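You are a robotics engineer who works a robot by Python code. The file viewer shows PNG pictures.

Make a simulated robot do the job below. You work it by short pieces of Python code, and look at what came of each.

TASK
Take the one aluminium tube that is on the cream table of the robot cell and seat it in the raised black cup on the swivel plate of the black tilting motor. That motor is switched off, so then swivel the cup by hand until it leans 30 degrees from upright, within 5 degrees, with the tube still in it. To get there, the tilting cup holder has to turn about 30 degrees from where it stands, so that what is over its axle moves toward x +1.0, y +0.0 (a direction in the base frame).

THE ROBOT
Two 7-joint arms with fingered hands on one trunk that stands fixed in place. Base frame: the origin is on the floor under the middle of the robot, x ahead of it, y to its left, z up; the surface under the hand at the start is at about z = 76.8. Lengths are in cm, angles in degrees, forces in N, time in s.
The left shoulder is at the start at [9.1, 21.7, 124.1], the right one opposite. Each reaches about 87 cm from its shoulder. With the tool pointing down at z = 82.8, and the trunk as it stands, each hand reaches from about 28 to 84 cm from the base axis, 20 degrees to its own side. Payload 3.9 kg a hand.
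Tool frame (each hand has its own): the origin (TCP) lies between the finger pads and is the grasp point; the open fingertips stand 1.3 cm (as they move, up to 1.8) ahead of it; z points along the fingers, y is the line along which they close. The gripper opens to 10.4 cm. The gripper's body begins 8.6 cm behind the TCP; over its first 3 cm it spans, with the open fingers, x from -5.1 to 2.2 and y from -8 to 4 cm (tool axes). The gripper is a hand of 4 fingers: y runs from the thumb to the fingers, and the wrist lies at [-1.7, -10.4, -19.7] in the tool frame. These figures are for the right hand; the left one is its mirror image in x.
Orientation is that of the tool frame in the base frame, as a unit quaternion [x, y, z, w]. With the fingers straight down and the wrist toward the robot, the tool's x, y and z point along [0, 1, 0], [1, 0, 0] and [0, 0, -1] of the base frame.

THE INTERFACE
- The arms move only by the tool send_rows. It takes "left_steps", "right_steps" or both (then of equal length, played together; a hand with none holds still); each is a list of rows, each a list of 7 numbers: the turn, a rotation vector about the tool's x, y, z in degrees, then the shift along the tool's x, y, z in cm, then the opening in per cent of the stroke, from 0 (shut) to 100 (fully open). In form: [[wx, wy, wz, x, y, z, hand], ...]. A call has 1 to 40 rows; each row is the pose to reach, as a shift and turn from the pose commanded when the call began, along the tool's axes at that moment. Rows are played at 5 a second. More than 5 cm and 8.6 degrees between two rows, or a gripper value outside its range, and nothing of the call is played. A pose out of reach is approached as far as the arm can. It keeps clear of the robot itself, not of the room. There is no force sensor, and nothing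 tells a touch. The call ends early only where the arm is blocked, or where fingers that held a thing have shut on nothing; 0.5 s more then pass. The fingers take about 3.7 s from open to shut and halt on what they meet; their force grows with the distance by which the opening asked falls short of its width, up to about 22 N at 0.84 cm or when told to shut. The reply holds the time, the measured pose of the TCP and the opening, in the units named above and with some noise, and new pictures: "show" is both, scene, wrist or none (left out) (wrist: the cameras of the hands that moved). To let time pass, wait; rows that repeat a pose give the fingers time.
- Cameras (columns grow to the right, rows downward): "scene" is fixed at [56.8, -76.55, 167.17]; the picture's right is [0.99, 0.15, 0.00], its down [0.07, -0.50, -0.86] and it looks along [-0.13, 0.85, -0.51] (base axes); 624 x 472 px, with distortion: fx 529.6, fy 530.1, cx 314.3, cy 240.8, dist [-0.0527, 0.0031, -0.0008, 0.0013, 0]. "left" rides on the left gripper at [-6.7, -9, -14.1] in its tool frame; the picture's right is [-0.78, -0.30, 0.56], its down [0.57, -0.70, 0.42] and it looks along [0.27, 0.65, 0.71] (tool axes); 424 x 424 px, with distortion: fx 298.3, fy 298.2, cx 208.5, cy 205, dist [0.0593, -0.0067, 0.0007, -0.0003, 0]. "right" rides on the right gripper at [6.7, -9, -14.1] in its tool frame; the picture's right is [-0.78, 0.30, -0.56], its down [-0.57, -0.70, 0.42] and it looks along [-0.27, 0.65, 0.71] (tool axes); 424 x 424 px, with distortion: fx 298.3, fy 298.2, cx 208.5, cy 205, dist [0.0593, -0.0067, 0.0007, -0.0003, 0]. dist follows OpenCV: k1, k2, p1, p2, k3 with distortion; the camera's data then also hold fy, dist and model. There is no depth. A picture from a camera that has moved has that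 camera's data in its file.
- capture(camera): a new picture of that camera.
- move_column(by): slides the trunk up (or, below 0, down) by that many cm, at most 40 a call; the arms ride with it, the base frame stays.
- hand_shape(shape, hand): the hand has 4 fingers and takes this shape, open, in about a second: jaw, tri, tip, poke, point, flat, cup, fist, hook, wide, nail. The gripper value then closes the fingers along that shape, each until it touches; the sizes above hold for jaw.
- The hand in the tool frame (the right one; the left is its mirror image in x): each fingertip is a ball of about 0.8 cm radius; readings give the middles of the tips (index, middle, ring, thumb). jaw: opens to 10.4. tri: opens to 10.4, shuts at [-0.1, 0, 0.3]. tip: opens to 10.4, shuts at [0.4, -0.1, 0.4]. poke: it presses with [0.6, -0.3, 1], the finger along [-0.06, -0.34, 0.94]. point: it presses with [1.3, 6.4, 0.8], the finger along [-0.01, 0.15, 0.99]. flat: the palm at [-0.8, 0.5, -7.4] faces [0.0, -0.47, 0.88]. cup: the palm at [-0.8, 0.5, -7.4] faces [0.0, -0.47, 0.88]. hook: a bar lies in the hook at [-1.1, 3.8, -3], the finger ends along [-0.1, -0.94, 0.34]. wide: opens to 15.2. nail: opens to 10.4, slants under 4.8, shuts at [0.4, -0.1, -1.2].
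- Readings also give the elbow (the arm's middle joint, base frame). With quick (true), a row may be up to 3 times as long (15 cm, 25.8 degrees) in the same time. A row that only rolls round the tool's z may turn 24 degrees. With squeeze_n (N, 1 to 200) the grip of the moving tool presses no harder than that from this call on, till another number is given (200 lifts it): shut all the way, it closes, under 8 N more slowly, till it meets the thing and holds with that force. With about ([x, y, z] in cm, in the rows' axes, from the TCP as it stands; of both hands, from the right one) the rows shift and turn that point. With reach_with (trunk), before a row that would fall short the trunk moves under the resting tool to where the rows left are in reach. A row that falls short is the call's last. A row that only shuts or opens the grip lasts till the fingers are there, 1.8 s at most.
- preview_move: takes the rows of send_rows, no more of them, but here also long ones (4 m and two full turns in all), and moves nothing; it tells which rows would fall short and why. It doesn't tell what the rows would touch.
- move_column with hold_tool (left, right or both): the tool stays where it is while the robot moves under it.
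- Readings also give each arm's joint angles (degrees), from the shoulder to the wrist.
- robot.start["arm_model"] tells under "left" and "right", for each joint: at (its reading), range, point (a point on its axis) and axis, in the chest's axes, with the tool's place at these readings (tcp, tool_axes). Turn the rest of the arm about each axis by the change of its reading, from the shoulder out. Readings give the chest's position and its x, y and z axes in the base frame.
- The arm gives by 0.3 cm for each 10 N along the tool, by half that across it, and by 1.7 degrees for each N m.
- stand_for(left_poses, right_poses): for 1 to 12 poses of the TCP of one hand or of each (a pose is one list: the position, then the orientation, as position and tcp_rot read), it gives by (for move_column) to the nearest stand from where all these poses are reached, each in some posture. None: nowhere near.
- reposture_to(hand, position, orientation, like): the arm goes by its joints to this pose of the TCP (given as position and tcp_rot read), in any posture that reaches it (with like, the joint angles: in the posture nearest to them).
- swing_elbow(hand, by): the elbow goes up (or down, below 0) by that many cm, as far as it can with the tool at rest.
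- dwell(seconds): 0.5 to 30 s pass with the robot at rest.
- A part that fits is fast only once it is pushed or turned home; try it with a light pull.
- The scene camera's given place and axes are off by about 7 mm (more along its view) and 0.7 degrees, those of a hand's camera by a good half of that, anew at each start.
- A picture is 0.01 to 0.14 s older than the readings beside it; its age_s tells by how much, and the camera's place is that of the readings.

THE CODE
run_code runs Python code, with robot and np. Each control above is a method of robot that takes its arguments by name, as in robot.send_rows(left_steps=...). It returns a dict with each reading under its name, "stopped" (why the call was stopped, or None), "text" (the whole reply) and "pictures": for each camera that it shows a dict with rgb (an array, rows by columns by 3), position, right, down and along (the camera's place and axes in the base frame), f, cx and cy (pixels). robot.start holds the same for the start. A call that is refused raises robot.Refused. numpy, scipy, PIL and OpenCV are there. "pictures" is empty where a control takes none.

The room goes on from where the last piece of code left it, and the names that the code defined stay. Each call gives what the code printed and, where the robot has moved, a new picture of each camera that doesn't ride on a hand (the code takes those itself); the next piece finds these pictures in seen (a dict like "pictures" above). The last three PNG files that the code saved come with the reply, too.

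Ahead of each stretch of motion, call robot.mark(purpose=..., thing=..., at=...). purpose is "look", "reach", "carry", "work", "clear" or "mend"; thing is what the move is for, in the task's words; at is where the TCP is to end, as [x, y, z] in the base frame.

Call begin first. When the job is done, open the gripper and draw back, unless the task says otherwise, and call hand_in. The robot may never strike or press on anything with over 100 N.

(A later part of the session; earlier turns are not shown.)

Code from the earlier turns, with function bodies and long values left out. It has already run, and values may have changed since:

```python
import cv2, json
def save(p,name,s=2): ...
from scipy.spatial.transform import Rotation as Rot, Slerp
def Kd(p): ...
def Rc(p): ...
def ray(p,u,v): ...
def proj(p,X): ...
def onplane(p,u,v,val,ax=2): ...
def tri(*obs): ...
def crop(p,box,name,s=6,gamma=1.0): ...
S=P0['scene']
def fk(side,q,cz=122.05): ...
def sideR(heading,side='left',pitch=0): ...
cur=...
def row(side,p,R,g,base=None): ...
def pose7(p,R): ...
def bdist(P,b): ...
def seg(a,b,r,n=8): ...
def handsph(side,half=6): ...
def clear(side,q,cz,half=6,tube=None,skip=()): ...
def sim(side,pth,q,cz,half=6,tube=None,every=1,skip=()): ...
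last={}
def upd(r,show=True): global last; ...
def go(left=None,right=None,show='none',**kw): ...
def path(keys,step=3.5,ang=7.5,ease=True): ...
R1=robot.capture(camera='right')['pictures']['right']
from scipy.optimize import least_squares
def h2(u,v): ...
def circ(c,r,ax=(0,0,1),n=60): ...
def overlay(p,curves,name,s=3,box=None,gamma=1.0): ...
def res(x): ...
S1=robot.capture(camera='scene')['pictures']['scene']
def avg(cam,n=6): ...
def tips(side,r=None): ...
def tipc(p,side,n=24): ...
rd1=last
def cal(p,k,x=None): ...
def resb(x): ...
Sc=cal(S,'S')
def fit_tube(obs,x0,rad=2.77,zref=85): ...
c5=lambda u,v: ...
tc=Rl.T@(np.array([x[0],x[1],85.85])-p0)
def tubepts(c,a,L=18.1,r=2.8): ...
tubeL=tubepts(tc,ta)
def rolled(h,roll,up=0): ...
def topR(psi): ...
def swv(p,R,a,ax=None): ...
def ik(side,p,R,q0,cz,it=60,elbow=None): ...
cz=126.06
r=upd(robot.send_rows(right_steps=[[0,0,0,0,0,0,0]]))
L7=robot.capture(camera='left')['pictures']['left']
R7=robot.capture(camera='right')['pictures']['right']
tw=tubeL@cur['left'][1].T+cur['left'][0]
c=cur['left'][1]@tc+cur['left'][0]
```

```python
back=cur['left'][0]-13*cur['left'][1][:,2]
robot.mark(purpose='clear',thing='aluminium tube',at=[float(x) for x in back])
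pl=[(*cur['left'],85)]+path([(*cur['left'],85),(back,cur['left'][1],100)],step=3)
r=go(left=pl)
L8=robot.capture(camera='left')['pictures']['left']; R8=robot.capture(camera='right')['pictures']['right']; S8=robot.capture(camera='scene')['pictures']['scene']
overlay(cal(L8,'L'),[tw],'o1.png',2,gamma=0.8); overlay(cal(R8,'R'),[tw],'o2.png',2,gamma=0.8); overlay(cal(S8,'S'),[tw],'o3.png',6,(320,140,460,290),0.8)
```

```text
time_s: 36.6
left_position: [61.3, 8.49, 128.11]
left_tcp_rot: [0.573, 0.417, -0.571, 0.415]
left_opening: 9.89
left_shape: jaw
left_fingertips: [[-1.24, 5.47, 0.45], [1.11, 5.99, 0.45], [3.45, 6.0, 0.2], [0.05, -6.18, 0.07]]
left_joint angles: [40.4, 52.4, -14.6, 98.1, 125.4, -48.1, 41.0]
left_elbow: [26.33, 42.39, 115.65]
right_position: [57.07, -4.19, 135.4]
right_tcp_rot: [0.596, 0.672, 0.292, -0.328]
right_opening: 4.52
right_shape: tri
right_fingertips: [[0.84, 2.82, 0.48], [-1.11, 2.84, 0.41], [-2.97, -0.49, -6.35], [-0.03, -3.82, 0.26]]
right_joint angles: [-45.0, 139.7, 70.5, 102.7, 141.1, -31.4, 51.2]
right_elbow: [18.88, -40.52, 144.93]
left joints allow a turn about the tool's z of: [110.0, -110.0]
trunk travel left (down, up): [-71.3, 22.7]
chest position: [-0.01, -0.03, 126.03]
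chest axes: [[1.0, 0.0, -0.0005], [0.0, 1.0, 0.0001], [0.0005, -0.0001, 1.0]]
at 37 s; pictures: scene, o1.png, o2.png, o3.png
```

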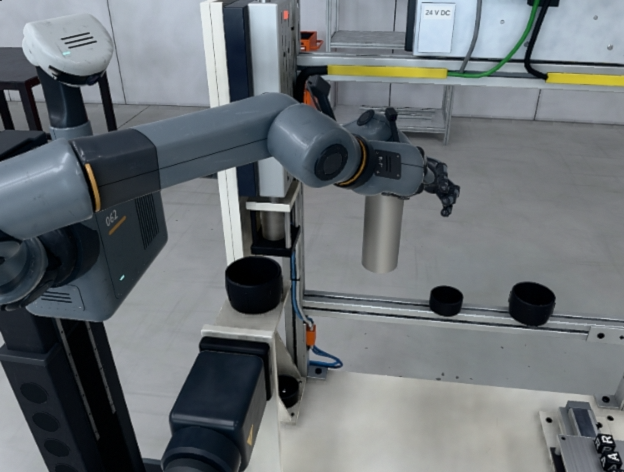

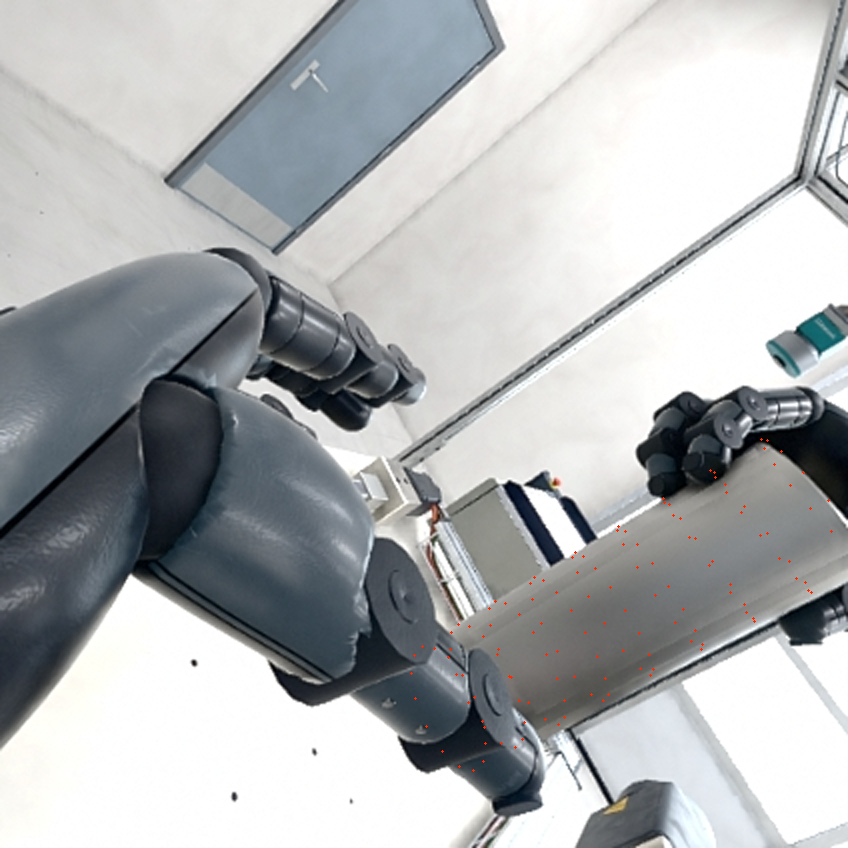

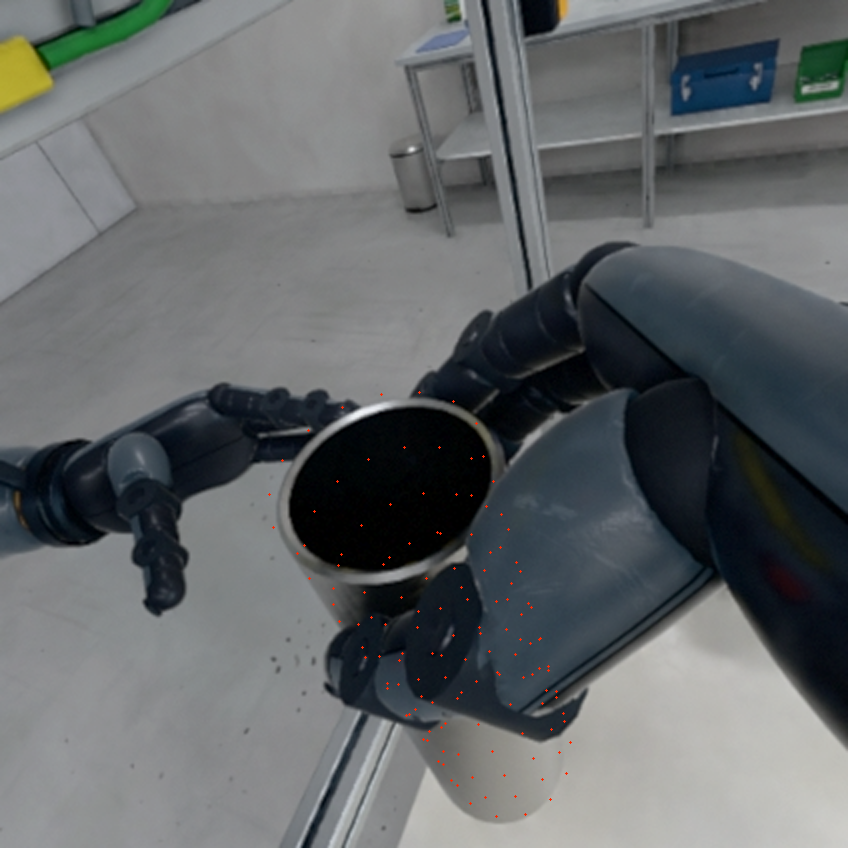

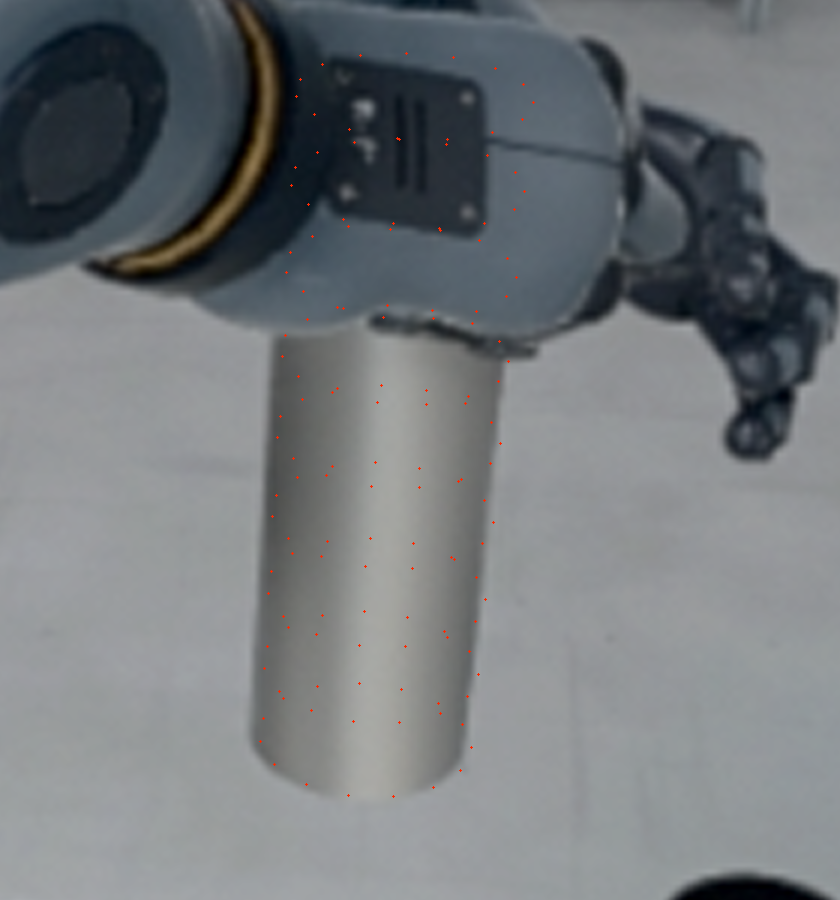

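```python
def cdist(p,uv,c,r,ax):
    P=proj(p,circ(c,r,ax,361)); A=P[:-1];B=P[1:];d=B-A; t=np.clip(((uv-A)*d).sum(1)/(d*d).sum(1),0,1); Q=A+d*t[:,None]
    i=np.argmin(np.linalg.norm(Q-uv,axis=1)); n=np.array([d[i,1],-d[i,0]])/np.linalg.norm(d[i]); return float((uv-Q[i])@n)
def sdist(p,uv,c,r,ax):
    o,d=ray(p,*uv); n=np.cross(d,ax);n/=np.linalg.norm(n); return (abs(n@(c-o))-r)*p['f']/np.linalg.norm(c-o)
def unit(a): a=np.array(a,float); return a/np.linalg.norm(a)
def fit_tube2(top,bot,sil,x0,L=18.0,rad=2.76):
    def res(x):
        a=unit([x[3],x[4],1]);c=x[:3]
        return [cdist(p,np.array(uv),c+a*L/2,rad,a) for p,uv in top]+[cdist(p,np.array(uv),c-a*L/2,rad,a) for p,uv in bot]+[sdist(p,uv,c,rad,a) for p,uv in sil]
    f=least_squares(res,x0,diff_step=None); return f.x[:3],unit([f.x[3],f.x[4],1]),f.fun
Rr=cal(R8,'R');Lc=cal(L8,'L'); c6=lambda u,v:(320+(u+.5)/6-.5,140+(v+.5)/6-.5)
c,a,fun=fit_tube2([(Rr,h2(*u)) for u in [(279,510),(410,398),(505,465),(365,586),(312,437)]],[(Rr,h2(*u)) for u in [(500,823),(563,760),(547,803)]]+[(Sc,c6(362,799))],
 [(Rr,h2(412,740)),(Rr,h2(320,603)),(Sc,c6(273,350)),(Sc,c6(251,730)),(Sc,c6(503,370)),(Sc,c6(465,745)),(Lc,h2(460,623)),(Lc,h2(660,500)),(Lc,h2(560,733)),(Lc,h2(845,582))],[56.6,-4,129.3,0,0])
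print(c,a,fun)
p0,Rr_=cur['right']; tcR=Rr_.T@(c-p0); taR=Rr_.T@a; tubeR=tubepts(tcR,taR); print(tcR,taR)
def upright(R,ta,target=(0,0,1)):
    a=R@ta; v=np.cross(a,target); return Rot.from_rotvec(v/np.linalg.norm(v)*np.arcsin(np.linalg.norm(v))).as_matrix()@R
CUP=np.array([38.5,-13.8,123.4])
Ri=upright(sideR(107,'right',38),taR)
botR=tcR-9*taR
Pab=CUP+[0,0,3.5]-Ri@botR; print(Pab)
pr=path([(*cur['right'],0),([49.5,-11.5,Pab[2]-0.3],sideR(101,'right',38),0),(Pab,Ri,0)],step=2.6)
q=sim('right',pr,last['right_joint angles'],cz,every=2,half=3.4,tube=tubeR)
pv=robot.preview_move(right_steps=[row('right',*k) for k in pr]); print(pv['text'])
if 'every row' in pv['text']:
    robot.mark(purpose='carry',thing='aluminium tube',at=[float(x) for x in Pab-[0,0,7.5]])
    r=go(right=pr)
R9=avg('right'); S9=avg('scene')
tw=tubeR@cur['right'][1].T+cur['right'][0]
overlay(cal(R9,'R'),[tw,circ(CUP,4.2)],'o2.png',3,gamma=0.6); overlay(cal(S9,'S'),[tw,circ(CUP,4.2)],'o3.png',6,(180,200,330,350),0.6)
```

```text
[ 56.38  -4.28 129.45] [ 0.   -0.03  1.  ] [-0.06 -0.86 -1.35 -1.74 -2.08 -1.34  0.43 -1.1  -1.43  1.96  1.77 -0.53  0.03  1.41  0.94  2.75  3.7   0.9  -0.48]
[-4.7  -0.7   3.65] [ 0.77 -0.   -0.64]
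[ 39.11 -13.4  141.85]
0 [ 56.6  -5.  136.2] [-45. 138.  71. 103. 142. -33.  50.] 0.0 elb [ 18.4 -41.  144.6] {'hand': ('press', 9.7), 'arm': ('press', 17.2), 'tube': ('press', 10.4)}
2 [ 54.5  -8.  138.9] [-43. 133.  73. 103. 144. -40.  48.] 0.0 elb [ 16.4 -42.9 143.8] {'hand': ('press', 9.2), 'arm': ('press', 19.9), 'tube': ('cup', 8.4)}
4 [ 51.2 -10.7 141.2] [-41. 126.  75. 105. 145. -47.  46.] 0.0 elb [ 14.1 -44.9 142.6] {'hand': ('press', 9.3), 'arm': ('motor', 22.5), 'tube': ('cup', 5.6)}
6 [ 46.7 -12.4 141.7] [-38. 118.  77. 110. 146. -52.  47.] 0.0 elb [ 11.4 -46.9 140.7] {'hand': ('press', 9.9), 'arm': ('motor', 22.9), 'tube': ('cup', 2.8)}
8 [ 42.  -13.2 141.8] [-35. 111.  79. 117. 146. -57.  48.] 0.0 elb [  9.1 -48.5 138.4] {'hand': ('press', 8.6), 'arm': ('motor', 23.1), 'tube': ('cup', 2.8)}
10 [ 39.1 -13.4 141.8] [-33. 107.  81. 120. 147. -59.  49.] 0.0 elb [  7.9 -49.2 137.1] {'hand': ('press', 8.4), 'arm': ('motor', 23.2), 'tube': ('cup', 2.8)}
every row is in reach
right fingertips at the last pose, as now bent (base frame): [[41.5, -11.6, 142.5], [42.0, -12.8, 141.0], [40.6, -20.0, 143.9], [35.4, -14.2, 141.9]]
time_s: 39.2
left_position: [61.28, 8.45, 128.11]
left_tcp_rot: [0.573, 0.417, -0.571, 0.415]
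left_opening: 9.88
left_shape: jaw
left_fingertips: [[-1.2, 5.51, 0.4], [1.11, 5.99, 0.45], [3.45, 6.0, 0.2], [0.05, -6.18, 0.07]]
left_joint angles: [40.5, 52.4, -14.6, 98.1, 125.4, -48.1, 41.1]
left_elbow: [26.02, 42.19, 115.35]
right_position: [39.06, -13.15, 141.99]
right_tcp_rot: [0.54, 0.727, 0.252, -0.34]
right_opening: 4.46
right_shape: tri
right_fingertips: [[0.84, 2.82, 0.48], [-1.11, 2.84, 0.41], [-2.97, -0.49, -6.35], [-0.08, -3.74, 0.3]]
right_joint angles: [-30.0, 107.4, 78.0, 120.6, 146.6, -59.4, 50.3]
right_elbow: [7.97, -49.32, 137.03]
right joints allow a turn about the tool's z of: [110.0, -20.0]
trunk travel left (down, up): [-71.3, 22.7]
chest position: [-0.03, -0.03, 126.03]
chest axes: [[1.0, 0.0, -0.0003], [0.0, 1.0, 0.0001], [0.0003, -0.0001, 1.0]]
at 39 s; pictures: scene, o2.png, o3.png
```

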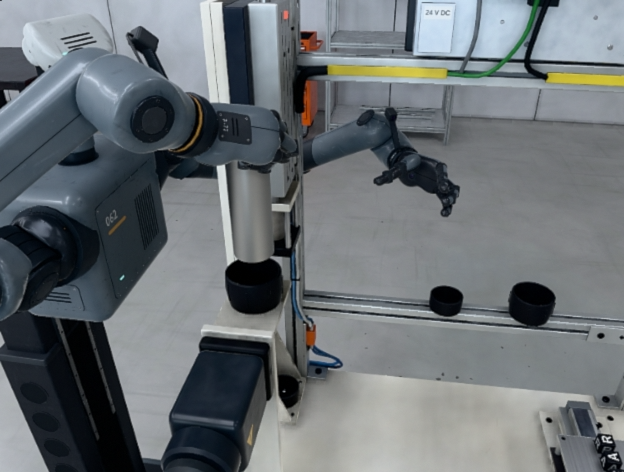

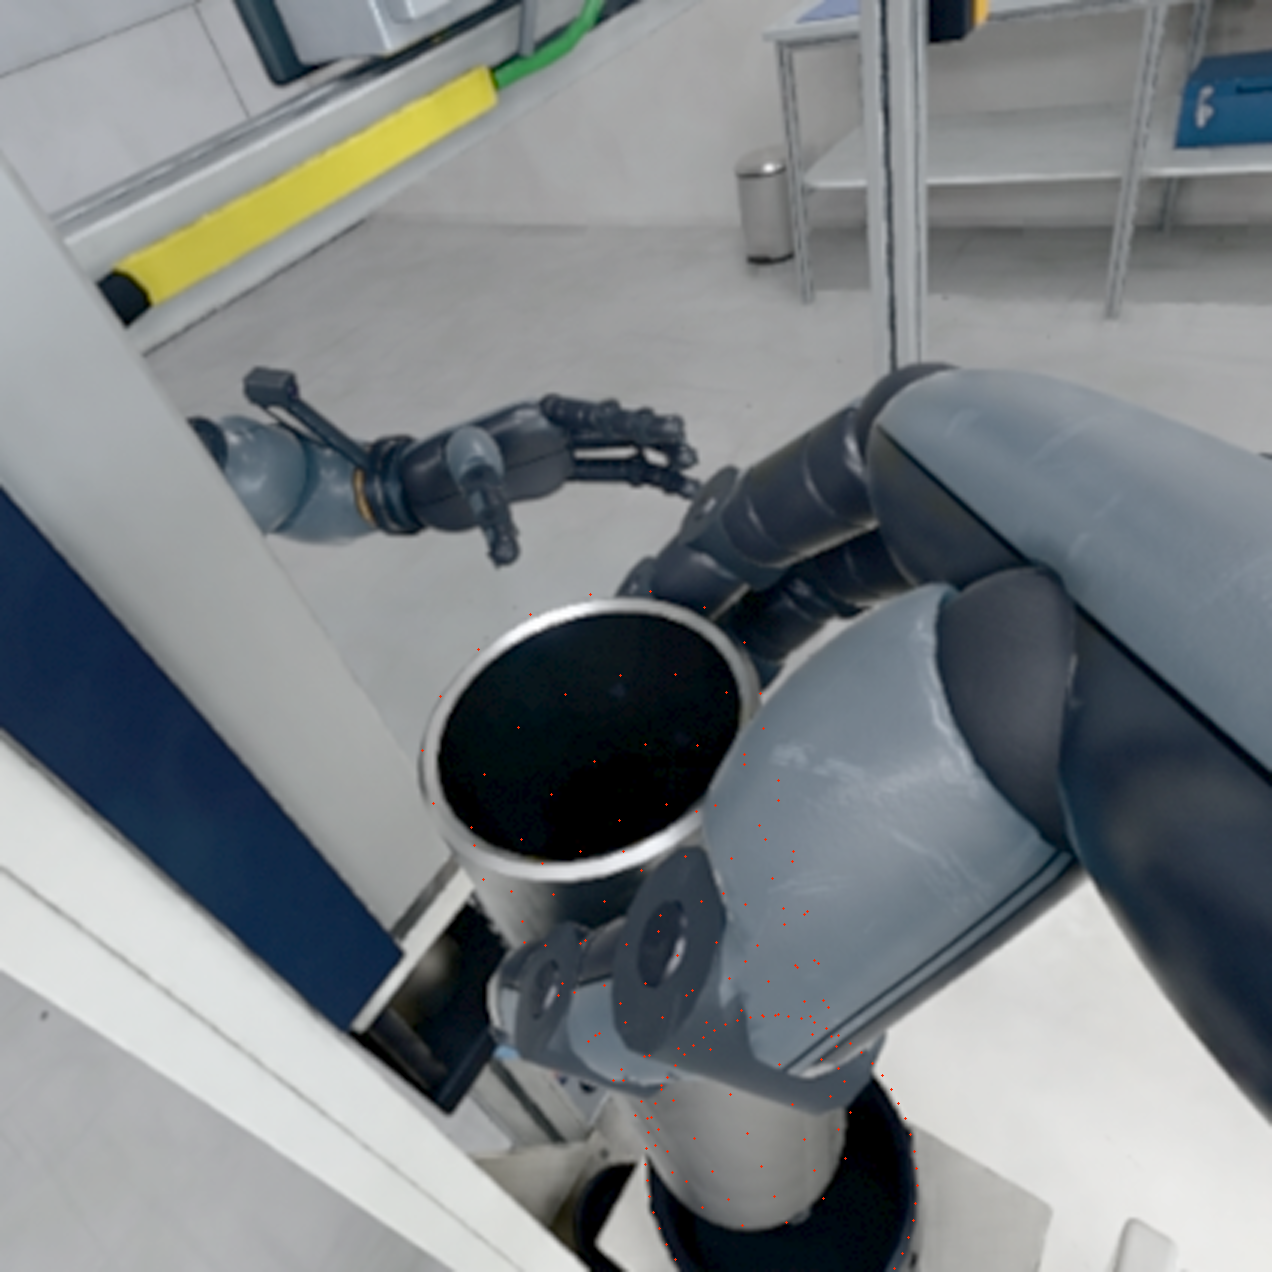

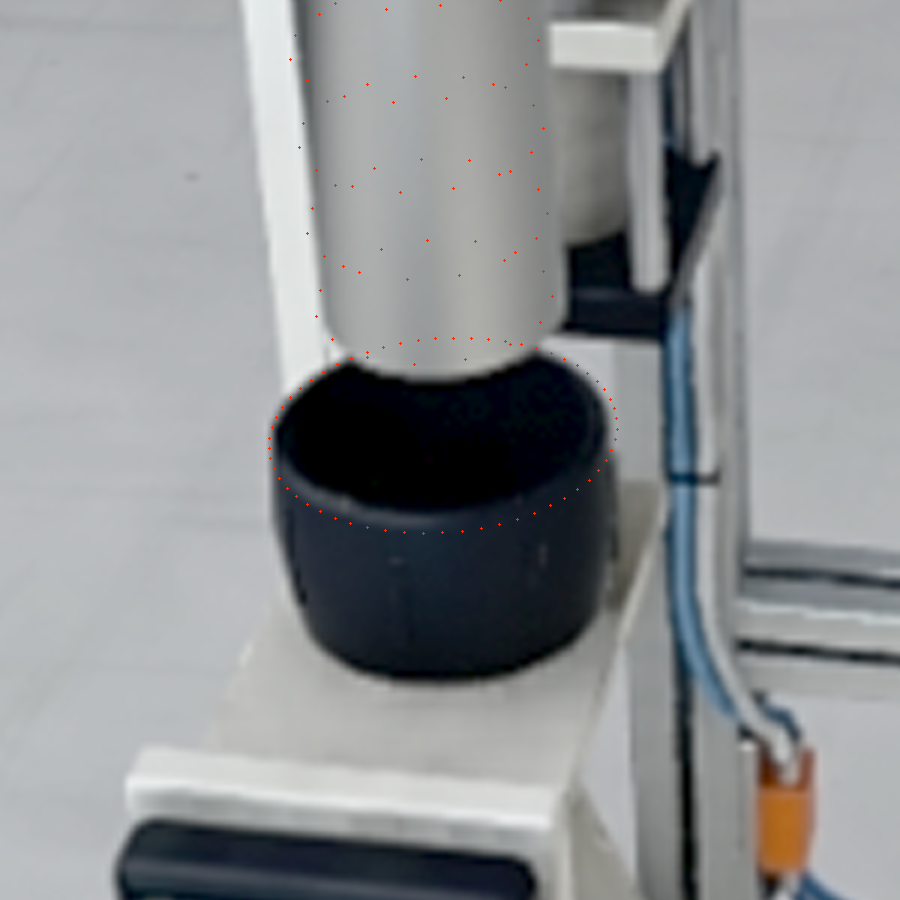

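```python
crop(R9,(180,330,410,424),'c1.png',6,0.4)
crop(S9,(215,240,295,325),'c2.png',12,0.4)
```

```text
at 39 s; pictures: c1.png, c2.png
```

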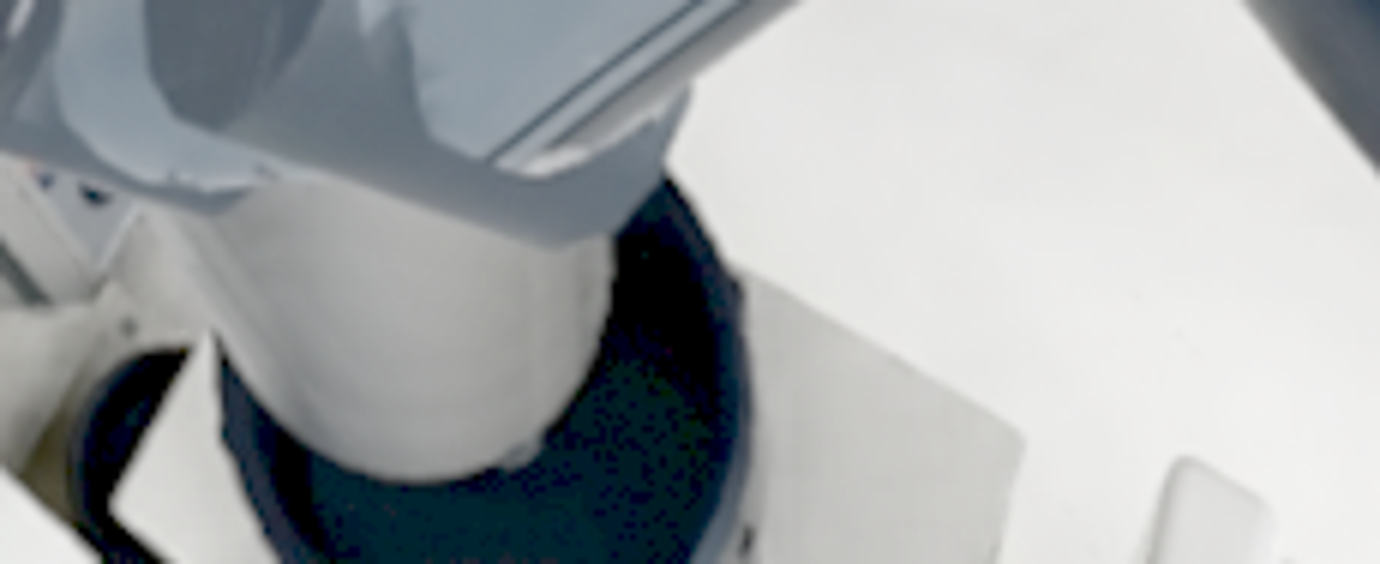

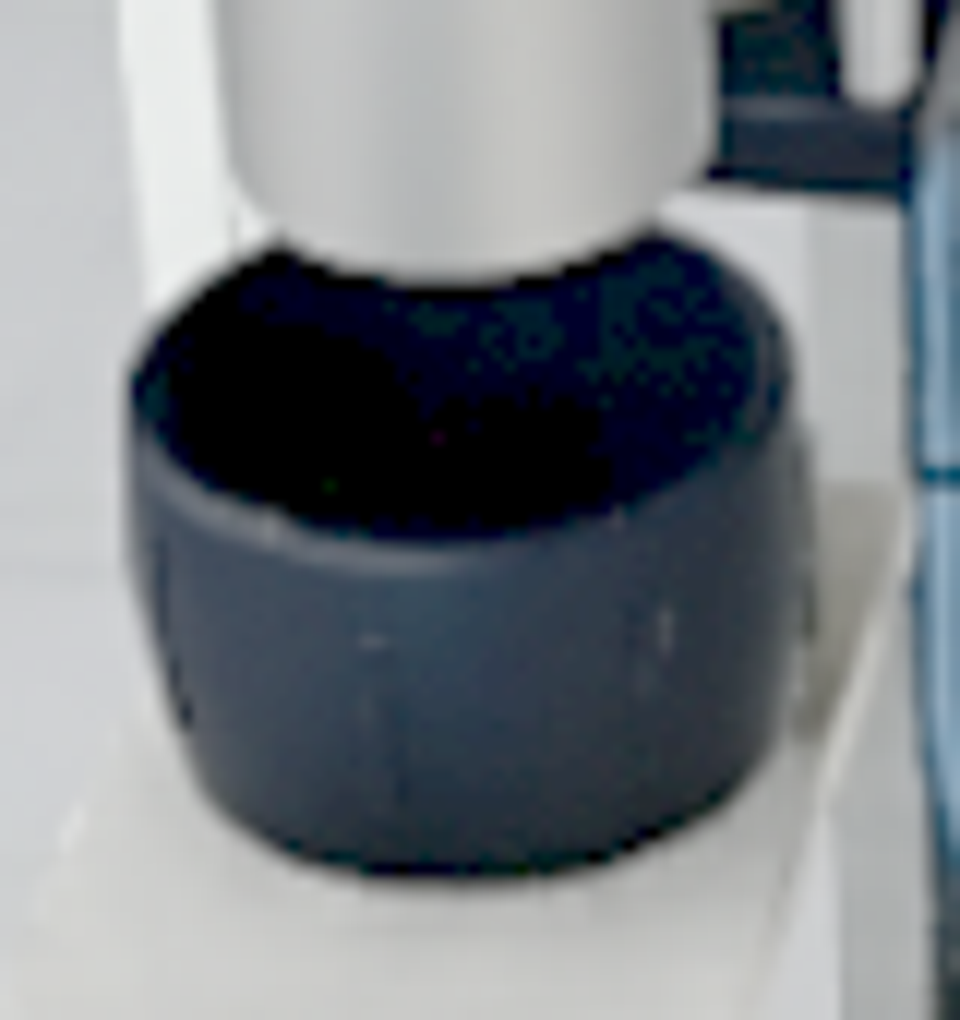

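```python
Rr=cal(R9,'R'); Sc=cal(S,'S')
def cz_(x0,y0,s): return lambda u,v:np.array([x0+(u+.5)/s-.5,y0+(v+.5)/s-.5])
cr=cz_(180,330,6); cs=cz_(215,240,12); c0=cz_(170,220,5); c3=cz_(0,0,3); cs6=cz_(180,200,6)
outer=[(Rr,cr(*u)) for u in [(668,172),(722,262),(750,390),(720,525),(218,370),(235,465),(275,545)]]+[(Sc,cs(*u)) for u in [(128,400),(185,300),(270,245),(680,235),(770,310),(797,390)]]+[(Sc,c0(*u)) for u in [(420,181),(350,194),(490,192)]]
inner=[(Sc,cs(*u)) for u in [(430,540),(280,512),(590,505),(170,430),(755,370)]]+[(Rr,cr(*u)) for u in [(722,400),(690,555),(310,552),(265,470)]]
def res(x): return [cdist(p,uv,x[:3],x[3],(0,0,1)) for p,uv in outer]+[cdist(p,uv,x[:3],x[4],(0,0,1)) for p,uv in inner]
f=least_squares(res,[*CUP,4.1,3.6]); print(f.x,f.fun); CUP=f.x[:3]
print('screw',onplane(Rr,*cr(513,445),CUP[0],0),[onplane(Rr,*cr(513,445),z) for z in (118.5,119,119.5,120)])
print('plate corner +x+y', tri((Sc,*cs(915,480)),(Rr,*cr(215,332))))
for z in (118,118.5,119,119.5):
    print(z,'R: -x+y corner',onplane(Rr,*cr(110,508),z),'+y edge',onplane(Rr,*cr(210,335),z),'+x edge',onplane(Rr,*cr(760,275),z),'+x-y',onplane(Rr,*cr(1025,440),z))
    print('    S: +x+y',onplane(Sc,*cs6(662,480),z),'+x edge',onplane(Sc,*cs6(575,750),z),'-x edge',onplane(Sc,*cs6(245,655),z),'cup base front',onplane(Sc,*cs(440,888),z))
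print('mount corner',tri((Rr,*cr(1180,455)),(cal(R1,'R'),*h2(32,410)),(Sc,273.5,333)))
c,a,fun=fit_tube2([(Rr,c3(*u)) for u in [(420,765),(615,598),(759,698),(548,880),(470,655)]],[(Rr,cr(*u)) for u in [(420,484),(615,265),(575,395),(300,440)]]+[(Sc,cs(*u)) for u in [(455,285),(290,240),(650,225)]],
 [(Rr,cr(230,352)),(Sc,cs6(297,10)),(Sc,cs6(324,300)),(Sc,cs6(548,10)),(Sc,cs6(568,290))],[38.5,-13.6,136,0,0],rad=2.8)
print(c,a,fun,'bottom',c-9*a, 'pred',cur['right'][1]@botR+cur['right'][0])
```

```text
[ 38.35 -13.95 123.64   4.04   3.72] [ 0.29  0.07 -0.36  0.23 -0.51 -0.75 -0.52  1.2   1.27  0.95  0.34  0.18 -1.31  0.24  0.4   0.62  0.97  1.65  1.46  1.82  0.23  0.42 -2.29 -0.43
  0.05]
screw [ 38.35 -13.86 117.62] [array([ 38.21, -14.04, 118.5 ]), array([ 38.13, -14.14, 119.  ]), array([ 38.05, -14.25, 119.5 ]), array([ 37.97, -14.35, 120.  ])]
plate corner +x+y (array([ 39.76,  -6.45, 115.9 ]), [2.75, 2.75])
118 R: -x+y corner [ 33.69  -8.23 118.  ] +y edge [ 36.86  -8.34 118.  ] +x edge [ 42.93 -16.55 118.  ] +x-y [ 42.83 -20.99 118.  ]
    S: +x+y [ 42.54  -7.54 118.  ] +x edge [ 42.56 -18.73 118.  ] -x edge [ 33.74 -16.36 118.  ] cup base front [ 38.54 -16.8  118.  ]
118.5 R: -x+y corner [ 33.68  -8.41 118.5 ] +y edge [ 36.8   -8.52 118.5 ] +x edge [ 42.79 -16.62 118.5 ] +x-y [ 42.69 -21.   118.5 ]
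    S: +x+y [ 42.68  -8.24 118.5 ] +x edge [ 42.7  -19.31 118.5 ] -x edge [ 33.98 -16.97 118.5 ] cup base front [ 38.73 -17.4  118.5 ]
119 R: -x+y corner [ 33.66  -8.59 119.  ] +y edge [ 36.74  -8.69 119.  ] +x edge [ 42.65 -16.69 119.  ] +x-y [ 42.55 -21.01 119.  ]
    S: +x+y [ 42.83  -8.94 119.  ] +x edge [ 42.85 -19.9  119.  ] -x edge [ 34.22 -17.58 119.  ] cup base front [ 38.92 -18.   119.  ]
119.5 R: -x+y corner [ 33.64  -8.77 119.5 ] +y edge [ 36.68  -8.87 119.5 ] +x edge [ 42.51 -16.76 119.5 ] +x-y [ 42.41 -21.02 119.5 ]
    S: +x+y [ 42.98  -9.63 119.5 ] +x edge [ 43.   -20.48 119.5 ] -x edge [ 34.45 -18.18 119.5 ] cup base front [ 39.1  -18.61 119.5 ]
mount corner (array([ 43.28, -22.85, 120.11]), [0.09, 0.12, 0.05])
[ 38.39 -13.43 135.79] [ 0. -0.  1.] [-0.8  -1.58 -1.67 -1.86 -3.02 -1.45 -0.63 -0.26 -2.03 -2.54 -0.53 -2.79  2.28 -2.02 -1.85  2.08  3.06] bottom [ 38.38 -13.42 126.79] pred [ 38.44 -13.58 127.04]
at 39 s; pictures: none, as the robot has not moved
```

```python
b=c-9*a; p0,Rn=cur['right']
d1=np.array([38.45,-13.9,124.])-b; d2=np.array([38.7,-13.9,118.85])-b
robot.mark(purpose='carry',thing='aluminium tube',at=[float(x) for x in p0+d2])
pr=path([(p0,Rn,0),(p0+d1,Rn,0),(p0+d2,Rn,0)],step=1.0)
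r=go(right=pr); print(p0+d2)
R10=avg('right'); S10=avg('scene')
tw=tubeR@cur['right'][1].T+cur['right'][0]
overlay(cal(R10,'R'),[tw,circ(CUP,4.05)],'o2.png',3,gamma=0.6); overlay(cal(S10,'S'),[tw,circ(CUP,4.05)],'o3.png',6,(180,180,330,350),0.6)
def shift(A,B,box):
    x0,y0,x1,y1=box; g=lambda p:cv2.cvtColor(p['rgb'],cv2.COLOR_RGB2GRAY)[y0:y1,x0:x1].astype(np.float32)
    return cv2.phaseCorrelate(g(A),g(B),cv2.createHanningWindow((x1-x0,y1-y0),cv2.CV_32F))
def hole(p):
    g=cv2.cvtColor(p['rgb'],cv2.COLOR_RGB2GRAY); n,l,st,ce=cv2.connectedComponentsWithStats((g<35).astype(np.uint8)); i=l[245,195]; return ce[i],st[i]
print(hole(R9),hole(R10))
```

```text
time_s: 41.6
left_position: [61.25, 8.54, 128.29]
left_tcp_rot: [0.573, 0.417, -0.571, 0.415]
left_opening: 9.88
left_shape: jaw
left_fingertips: [[-1.2, 5.51, 0.4], [1.11, 5.99, 0.45], [3.45, 6.0, 0.2], [0.05, -6.18, 0.07]]
left_joint angles: [40.5, 52.4, -14.6, 98.2, 125.3, -48.1, 41.2]
left_elbow: [26.07, 42.57, 115.38]
right_position: [39.34, -13.64, 134.43]
right_tcp_rot: [0.539, 0.729, 0.254, -0.338]
right_opening: 4.45
right_shape: tri
right_fingertips: [[0.84, 2.82, 0.48], [-1.11, 2.84, 0.41], [-2.97, -0.49, -6.35], [0.11, -3.62, 0.29]]
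right_joint angles: [-37.8, 100.9, 75.7, 130.2, 142.9, -52.2, 44.7]
right_elbow: [6.18, -50.05, 134.6]
right joints allow a turn about the tool's z of: [130.0, -30.0]
trunk travel left (down, up): [-71.3, 22.7]
chest position: [-0.13, 0.08, 125.97]
chest axes: [[1.0, 0.0001, 0.0007], [-0.0001, 1.0, -0.0006], [-0.0007, 0.0006, 1.0]]
[ 39.38 -13.63 134.05]
(array([196.12, 245.07]), array([ 146,  204,  102,   83, 6420], dtype=int32)) (array([194.85, 243.33]), array([ 144,  203,  102,   82, 6367], dtype=int32))
at 42 s; pictures: scene, o2.png, o3.png
```

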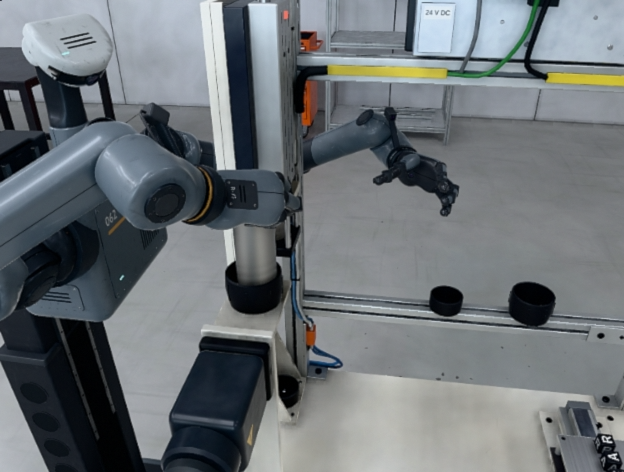

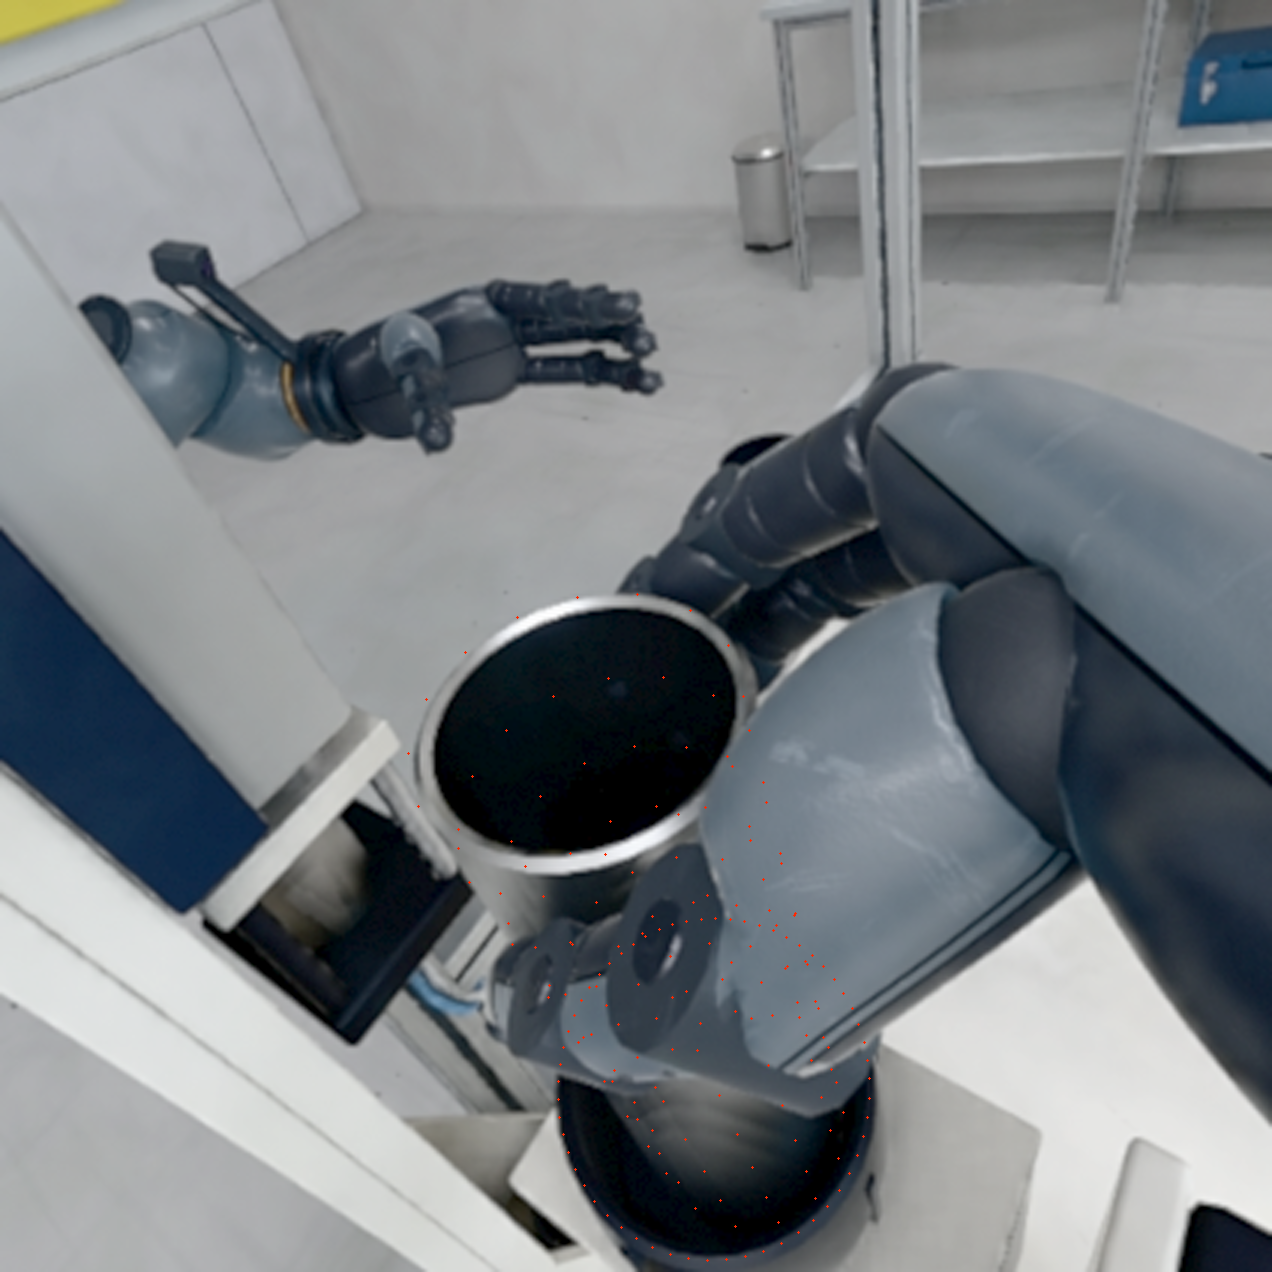

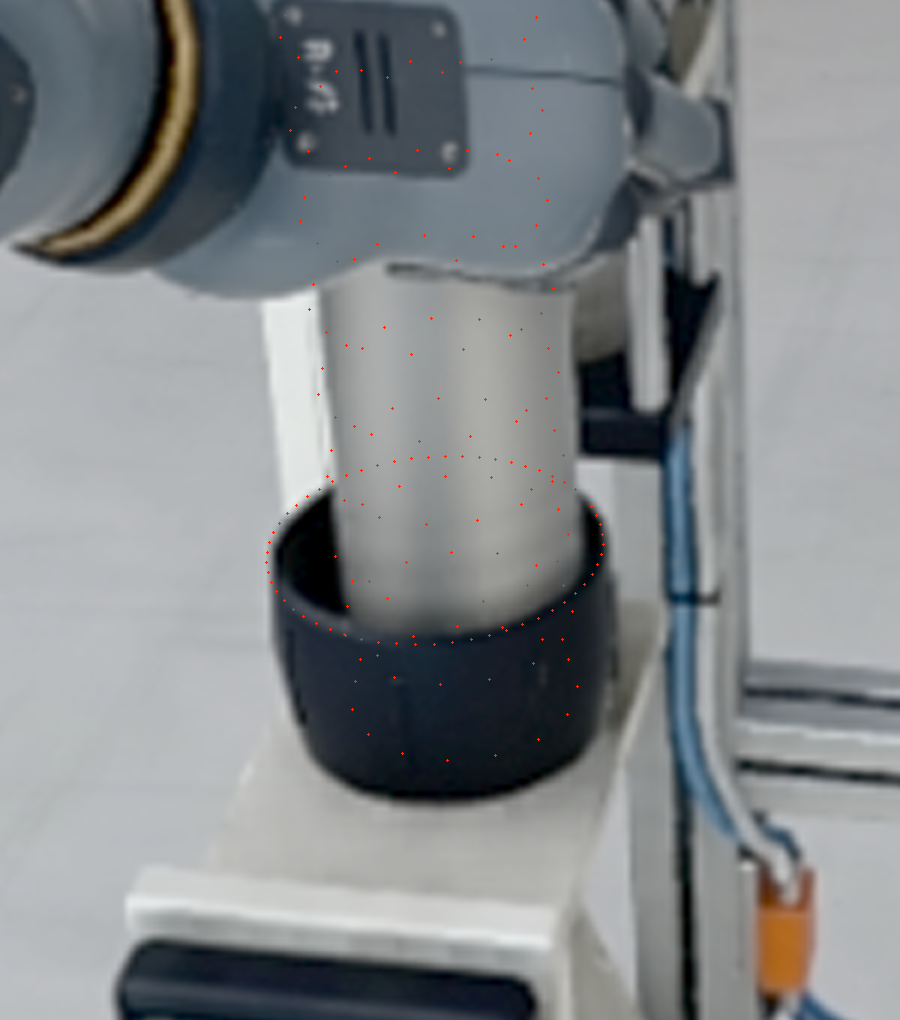

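```python
pR1=np.array(rd1['right_position']); RR1=Rot.from_quat(rd1['right_tcp_rot']).as_matrix()
def toolpt(p,uv,xt,P=pR1,R=RR1):
    o,d=ray(p,*uv); o=R.T@(o-P); d=R.T@d; return o+d*(xt-o[0])/d[0]
c8=cz_(180,310,8)
for n,uv,xt in [('ring MCP',(730,115),-3.5),('ring PIP',(925,410),-4.4),('ring DIP',(975,570),-4.3),('tip',(990,603),-3.45),('palm low',(590,140),-3.5),('palm low2',(400,30),-3.5),('thumb j1',(275,85),-1.2),('thumb j2',(228,270),-0.9)]:
    print(n,toolpt(Sc,c8(*uv),xt))
crop(S1,(130,220,340,410),'c1.png',6,0.6)
crop(R10,(40,70,240,170),'c2.png',6,0.6)
crop(L8,(300,170,424,340),'c3.png',6,0.45)
```

```text
ring MCP [-3.5   2.77 -7.84]
ring PIP [-4.4   5.23 -4.18]
ring DIP [-4.3   5.79 -1.41]
tip [-3.45  5.82  0.04]
palm low [-3.5   0.98 -7.24]
palm low2 [-3.5  -1.29 -8.7 ]
thumb j1 [-1.2  -3.93 -5.66]
thumb j2 [-0.9  -5.09 -2.05]
at 42 s; pictures: c1.png, c2.png, c3.png
```

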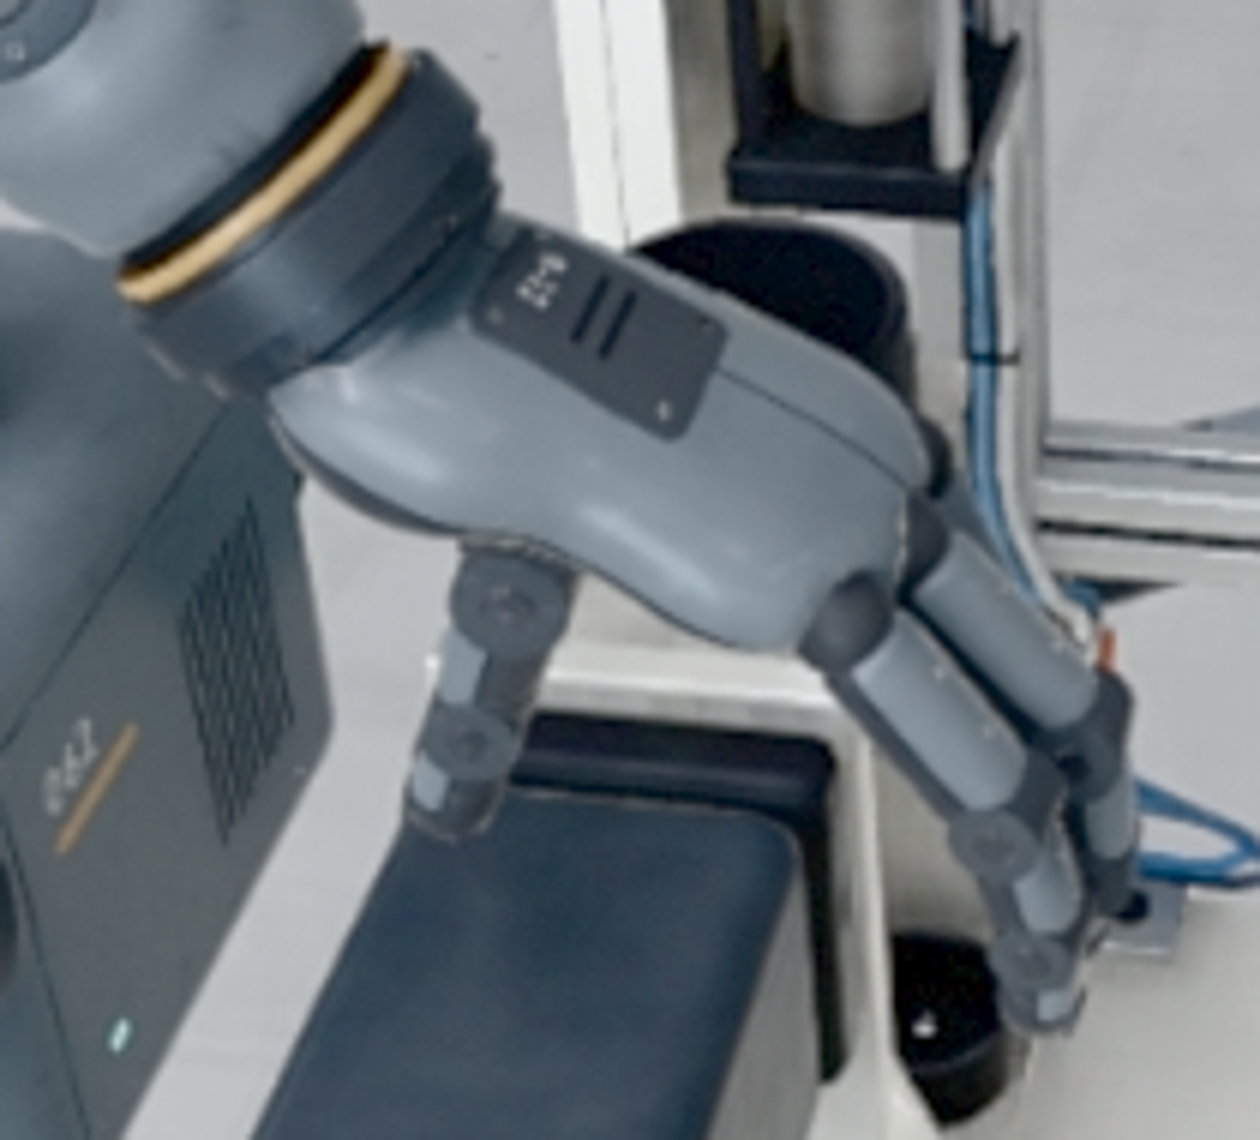

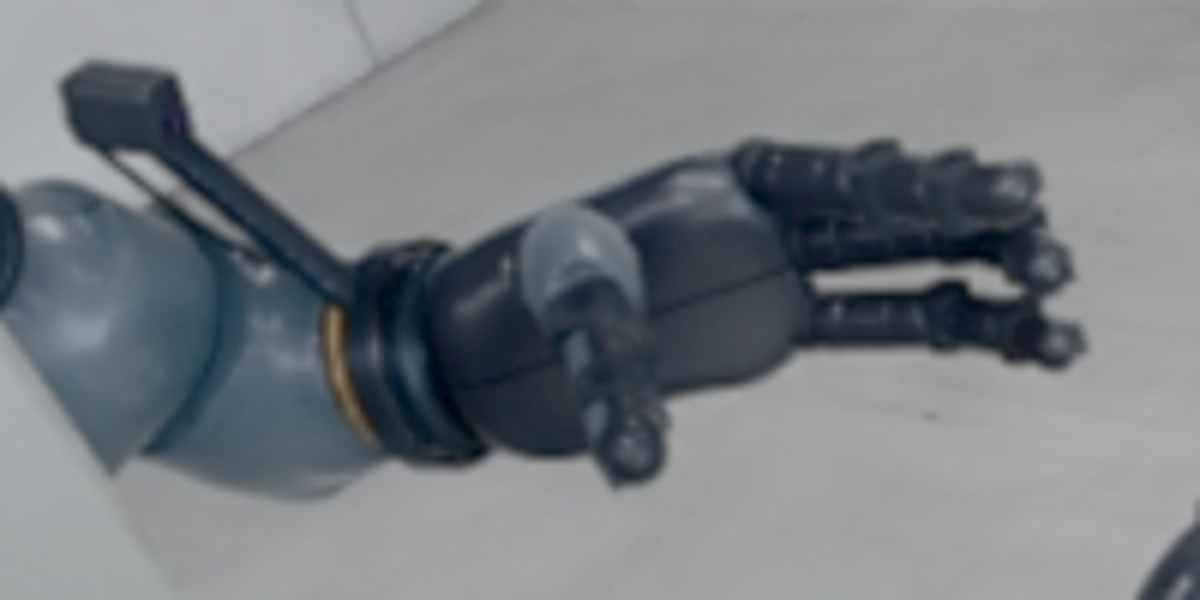

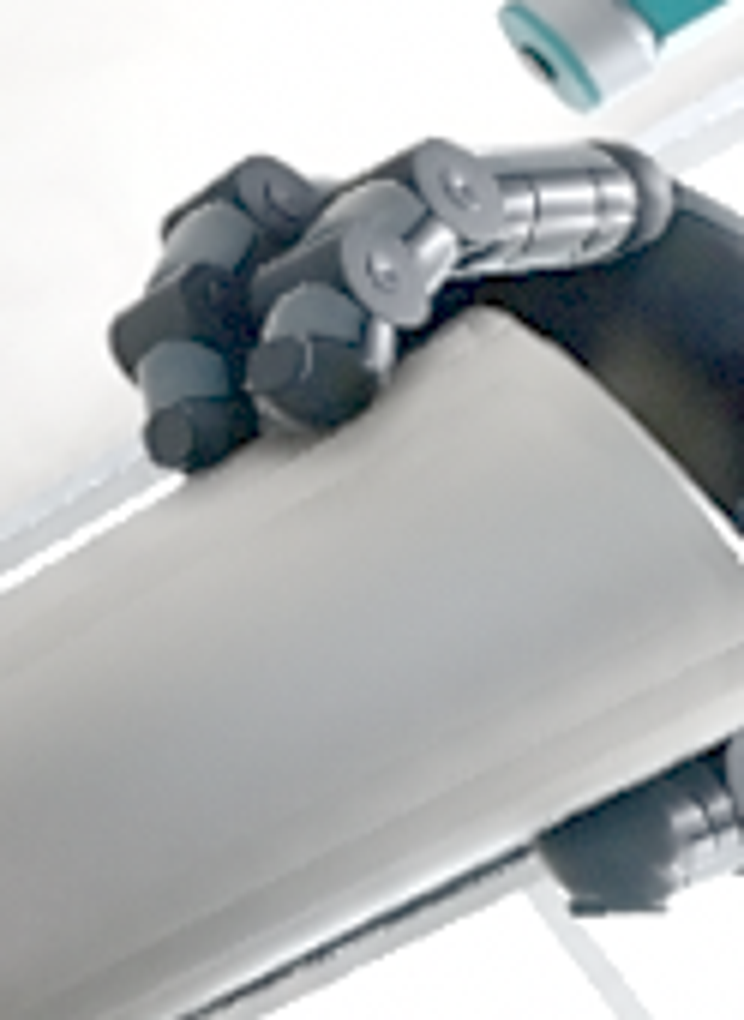

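```python
def hand2(half):
    s=[];k=(6-half)
    for xt,xb in ((1.1,1.3),(-1.1,-1.1)):
        s+=[(a,r,'tip') for a,r in seg([xt,half,0.35],[xt,5.9-0.45*k,-1.1],0.82,3)]
        s+=[(a,r,'fin') for a,r in seg([xt,5.9-0.45*k,-1.1],[xt,5.6-0.3*k,-3.8],1.0,4)+seg([xt,5.6-0.3*k,-3.8],[xb,2.9,-7.6],1.05,5)]
    s+=[(a,r,'ring') for a,r in seg([-3.5,2.8,-7.9],[-3.2,2.8,-3.5],1.0,5)+seg([-3.2,2.8,-3.5],[-3.05,0.1,-4.1],0.95,4)+seg([-3.05,0.1,-4.1],[-3,-0.7,-5.4],0.85,3)]
    s+=[(a,r,'tip') for a,r in seg([0,-half,0.2],[0,-5.1-0.1*k,-2.0],0.95,3)]
    s+=[(a,r,'thumb') for a,r in seg([0,-5.1,-2.0],[0,-4,-5.7],1.2,4)+seg([0,-4,-5.7],[-0.2,-4,-10],1.5,5)]
    for x in np.linspace(-3.5,0.9,4): s+=[(a,r,'palm') for a,r in seg([x,1.7,-8.7],[x*0.75-0.6,-2,-10.7],1.6,4)+seg([x*0.75-0.6,-2,-10.7],[x*0.72-1,-4.6,-11.8],1.65,4)]
    s+=[(a,r,'wrist') for a,r in seg([-1.7,-6.2,-14.1],[-1.7,-7,-15.2],3.4,2)+seg([-1.7,-9,-17.8],[-1.7,-10.4,-19.7],5,2)]
    return np.array([a[0] for a in s]),np.array([a[1] for a in s]),np.array([a[2] for a in s])
def cyl(P,c,r,z0,z1):
    dr=np.linalg.norm(P[:,:2]-c,axis=1)-r; dz=np.maximum(z0-P[:,2],P[:,2]-z1); return np.hypot(np.maximum(dr,0),np.maximum(dz,0))+np.minimum(np.maximum(dr,dz),0)
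AX=np.array([38.3,-13.9,115.0]); CC=np.array([38.35,-13.9]); TC=np.array([38.75,-13.9])
def cl2(p,R,half,ang=0):
    P,r,t=hand2(half); W=P@R.T+p; M=Rot.from_euler('y',ang,degrees=True).as_matrix(); C=(W-AX)@M+AX
    D={'tube':cyl(C,TC,2.8,119.3,137.4),'cup':np.where((t=='tip')&(half<5.5),99,cyl(C,CC,4.1,118.5,123.6)),'plate':bdist(C,([33.7,-21,117],[42.8,-8.4,118.5])),
       'mount':bdist(W,([33.4,-24.1,100],[43.3,-22.7,120.2])),'motor':bdist(W,([33.8,-45,110],[42.8,-24,119.7])),'press':bdist(W,([29.5,-2,100],[43,9,160]))}
    return {k:(round(float((d-r).min()),1),str(t[np.argmin(d-r)])) for k,d in D.items()}
for h in (95,105):
  for pt in (38,43,48):
    R=sideR(h,'right',pt); fw=np.array([np.cos(np.radians(h)),np.sin(np.radians(h)),0]); p=np.array([*CC,122.1])-0.55*fw
    print(h,pt,cl2(p,R,4.9)); print('      30:',{k:v for k,v in cl2(*swv(p,R,32),4.9,32).items() if k in('mount','motor')})
```

```text
95 38 {'tube': (0.9, 'tip'), 'cup': (0.2, 'thumb'), 'plate': (1.7, 'tip'), 'mount': (2.4, 'ring'), 'motor': (3.5, 'palm'), 'press': (10.3, 'tip')}
      30: {'mount': (1.3, 'palm'), 'motor': (2.0, 'palm')}
95 43 {'tube': (0.9, 'tip'), 'cup': (0.2, 'thumb'), 'plate': (1.8, 'tip'), 'mount': (2.9, 'ring'), 'motor': (4.1, 'ring'), 'press': (10.2, 'tip')}
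      30: {'mount': (2.0, 'palm'), 'motor': (2.8, 'palm')}
95 48 {'tube': (0.9, 'tip'), 'cup': (0.1, 'thumb'), 'plate': (1.8, 'tip'), 'mount': (3.3, 'ring'), 'motor': (4.6, 'ring'), 'press': (10.2, 'tip')}
      30: {'mount': (2.6, 'ring'), 'motor': (3.6, 'palm')}
105 38 {'tube': (0.9, 'tip'), 'cup': (0.2, 'thumb'), 'plate': (1.8, 'tip'), 'mount': (2.8, 'ring'), 'motor': (3.6, 'palm'), 'press': (9.4, 'tip')}
      30: {'mount': (1.6, 'ring'), 'motor': (2.6, 'palm')}
105 43 {'tube': (0.9, 'tip'), 'cup': (0.2, 'thumb'), 'plate': (1.8, 'tip'), 'mount': (3.2, 'ring'), 'motor': (4.4, 'palm'), 'press': (9.4, 'tip')}
      30: {'mount': (1.9, 'ring'), 'motor': (3.4, 'ring')}
105 48 {'tube': (0.9, 'tip'), 'cup': (0.1, 'thumb'), 'plate': (1.8, 'tip'), 'mount': (3.6, 'ring'), 'motor': (4.9, 'ring'), 'press': (9.3, 'tip')}
      30: {'mount': (2.4, 'ring'), 'motor': (3.8, 'ring')}
at 42 s; pictures: none, as the robot has not moved
```

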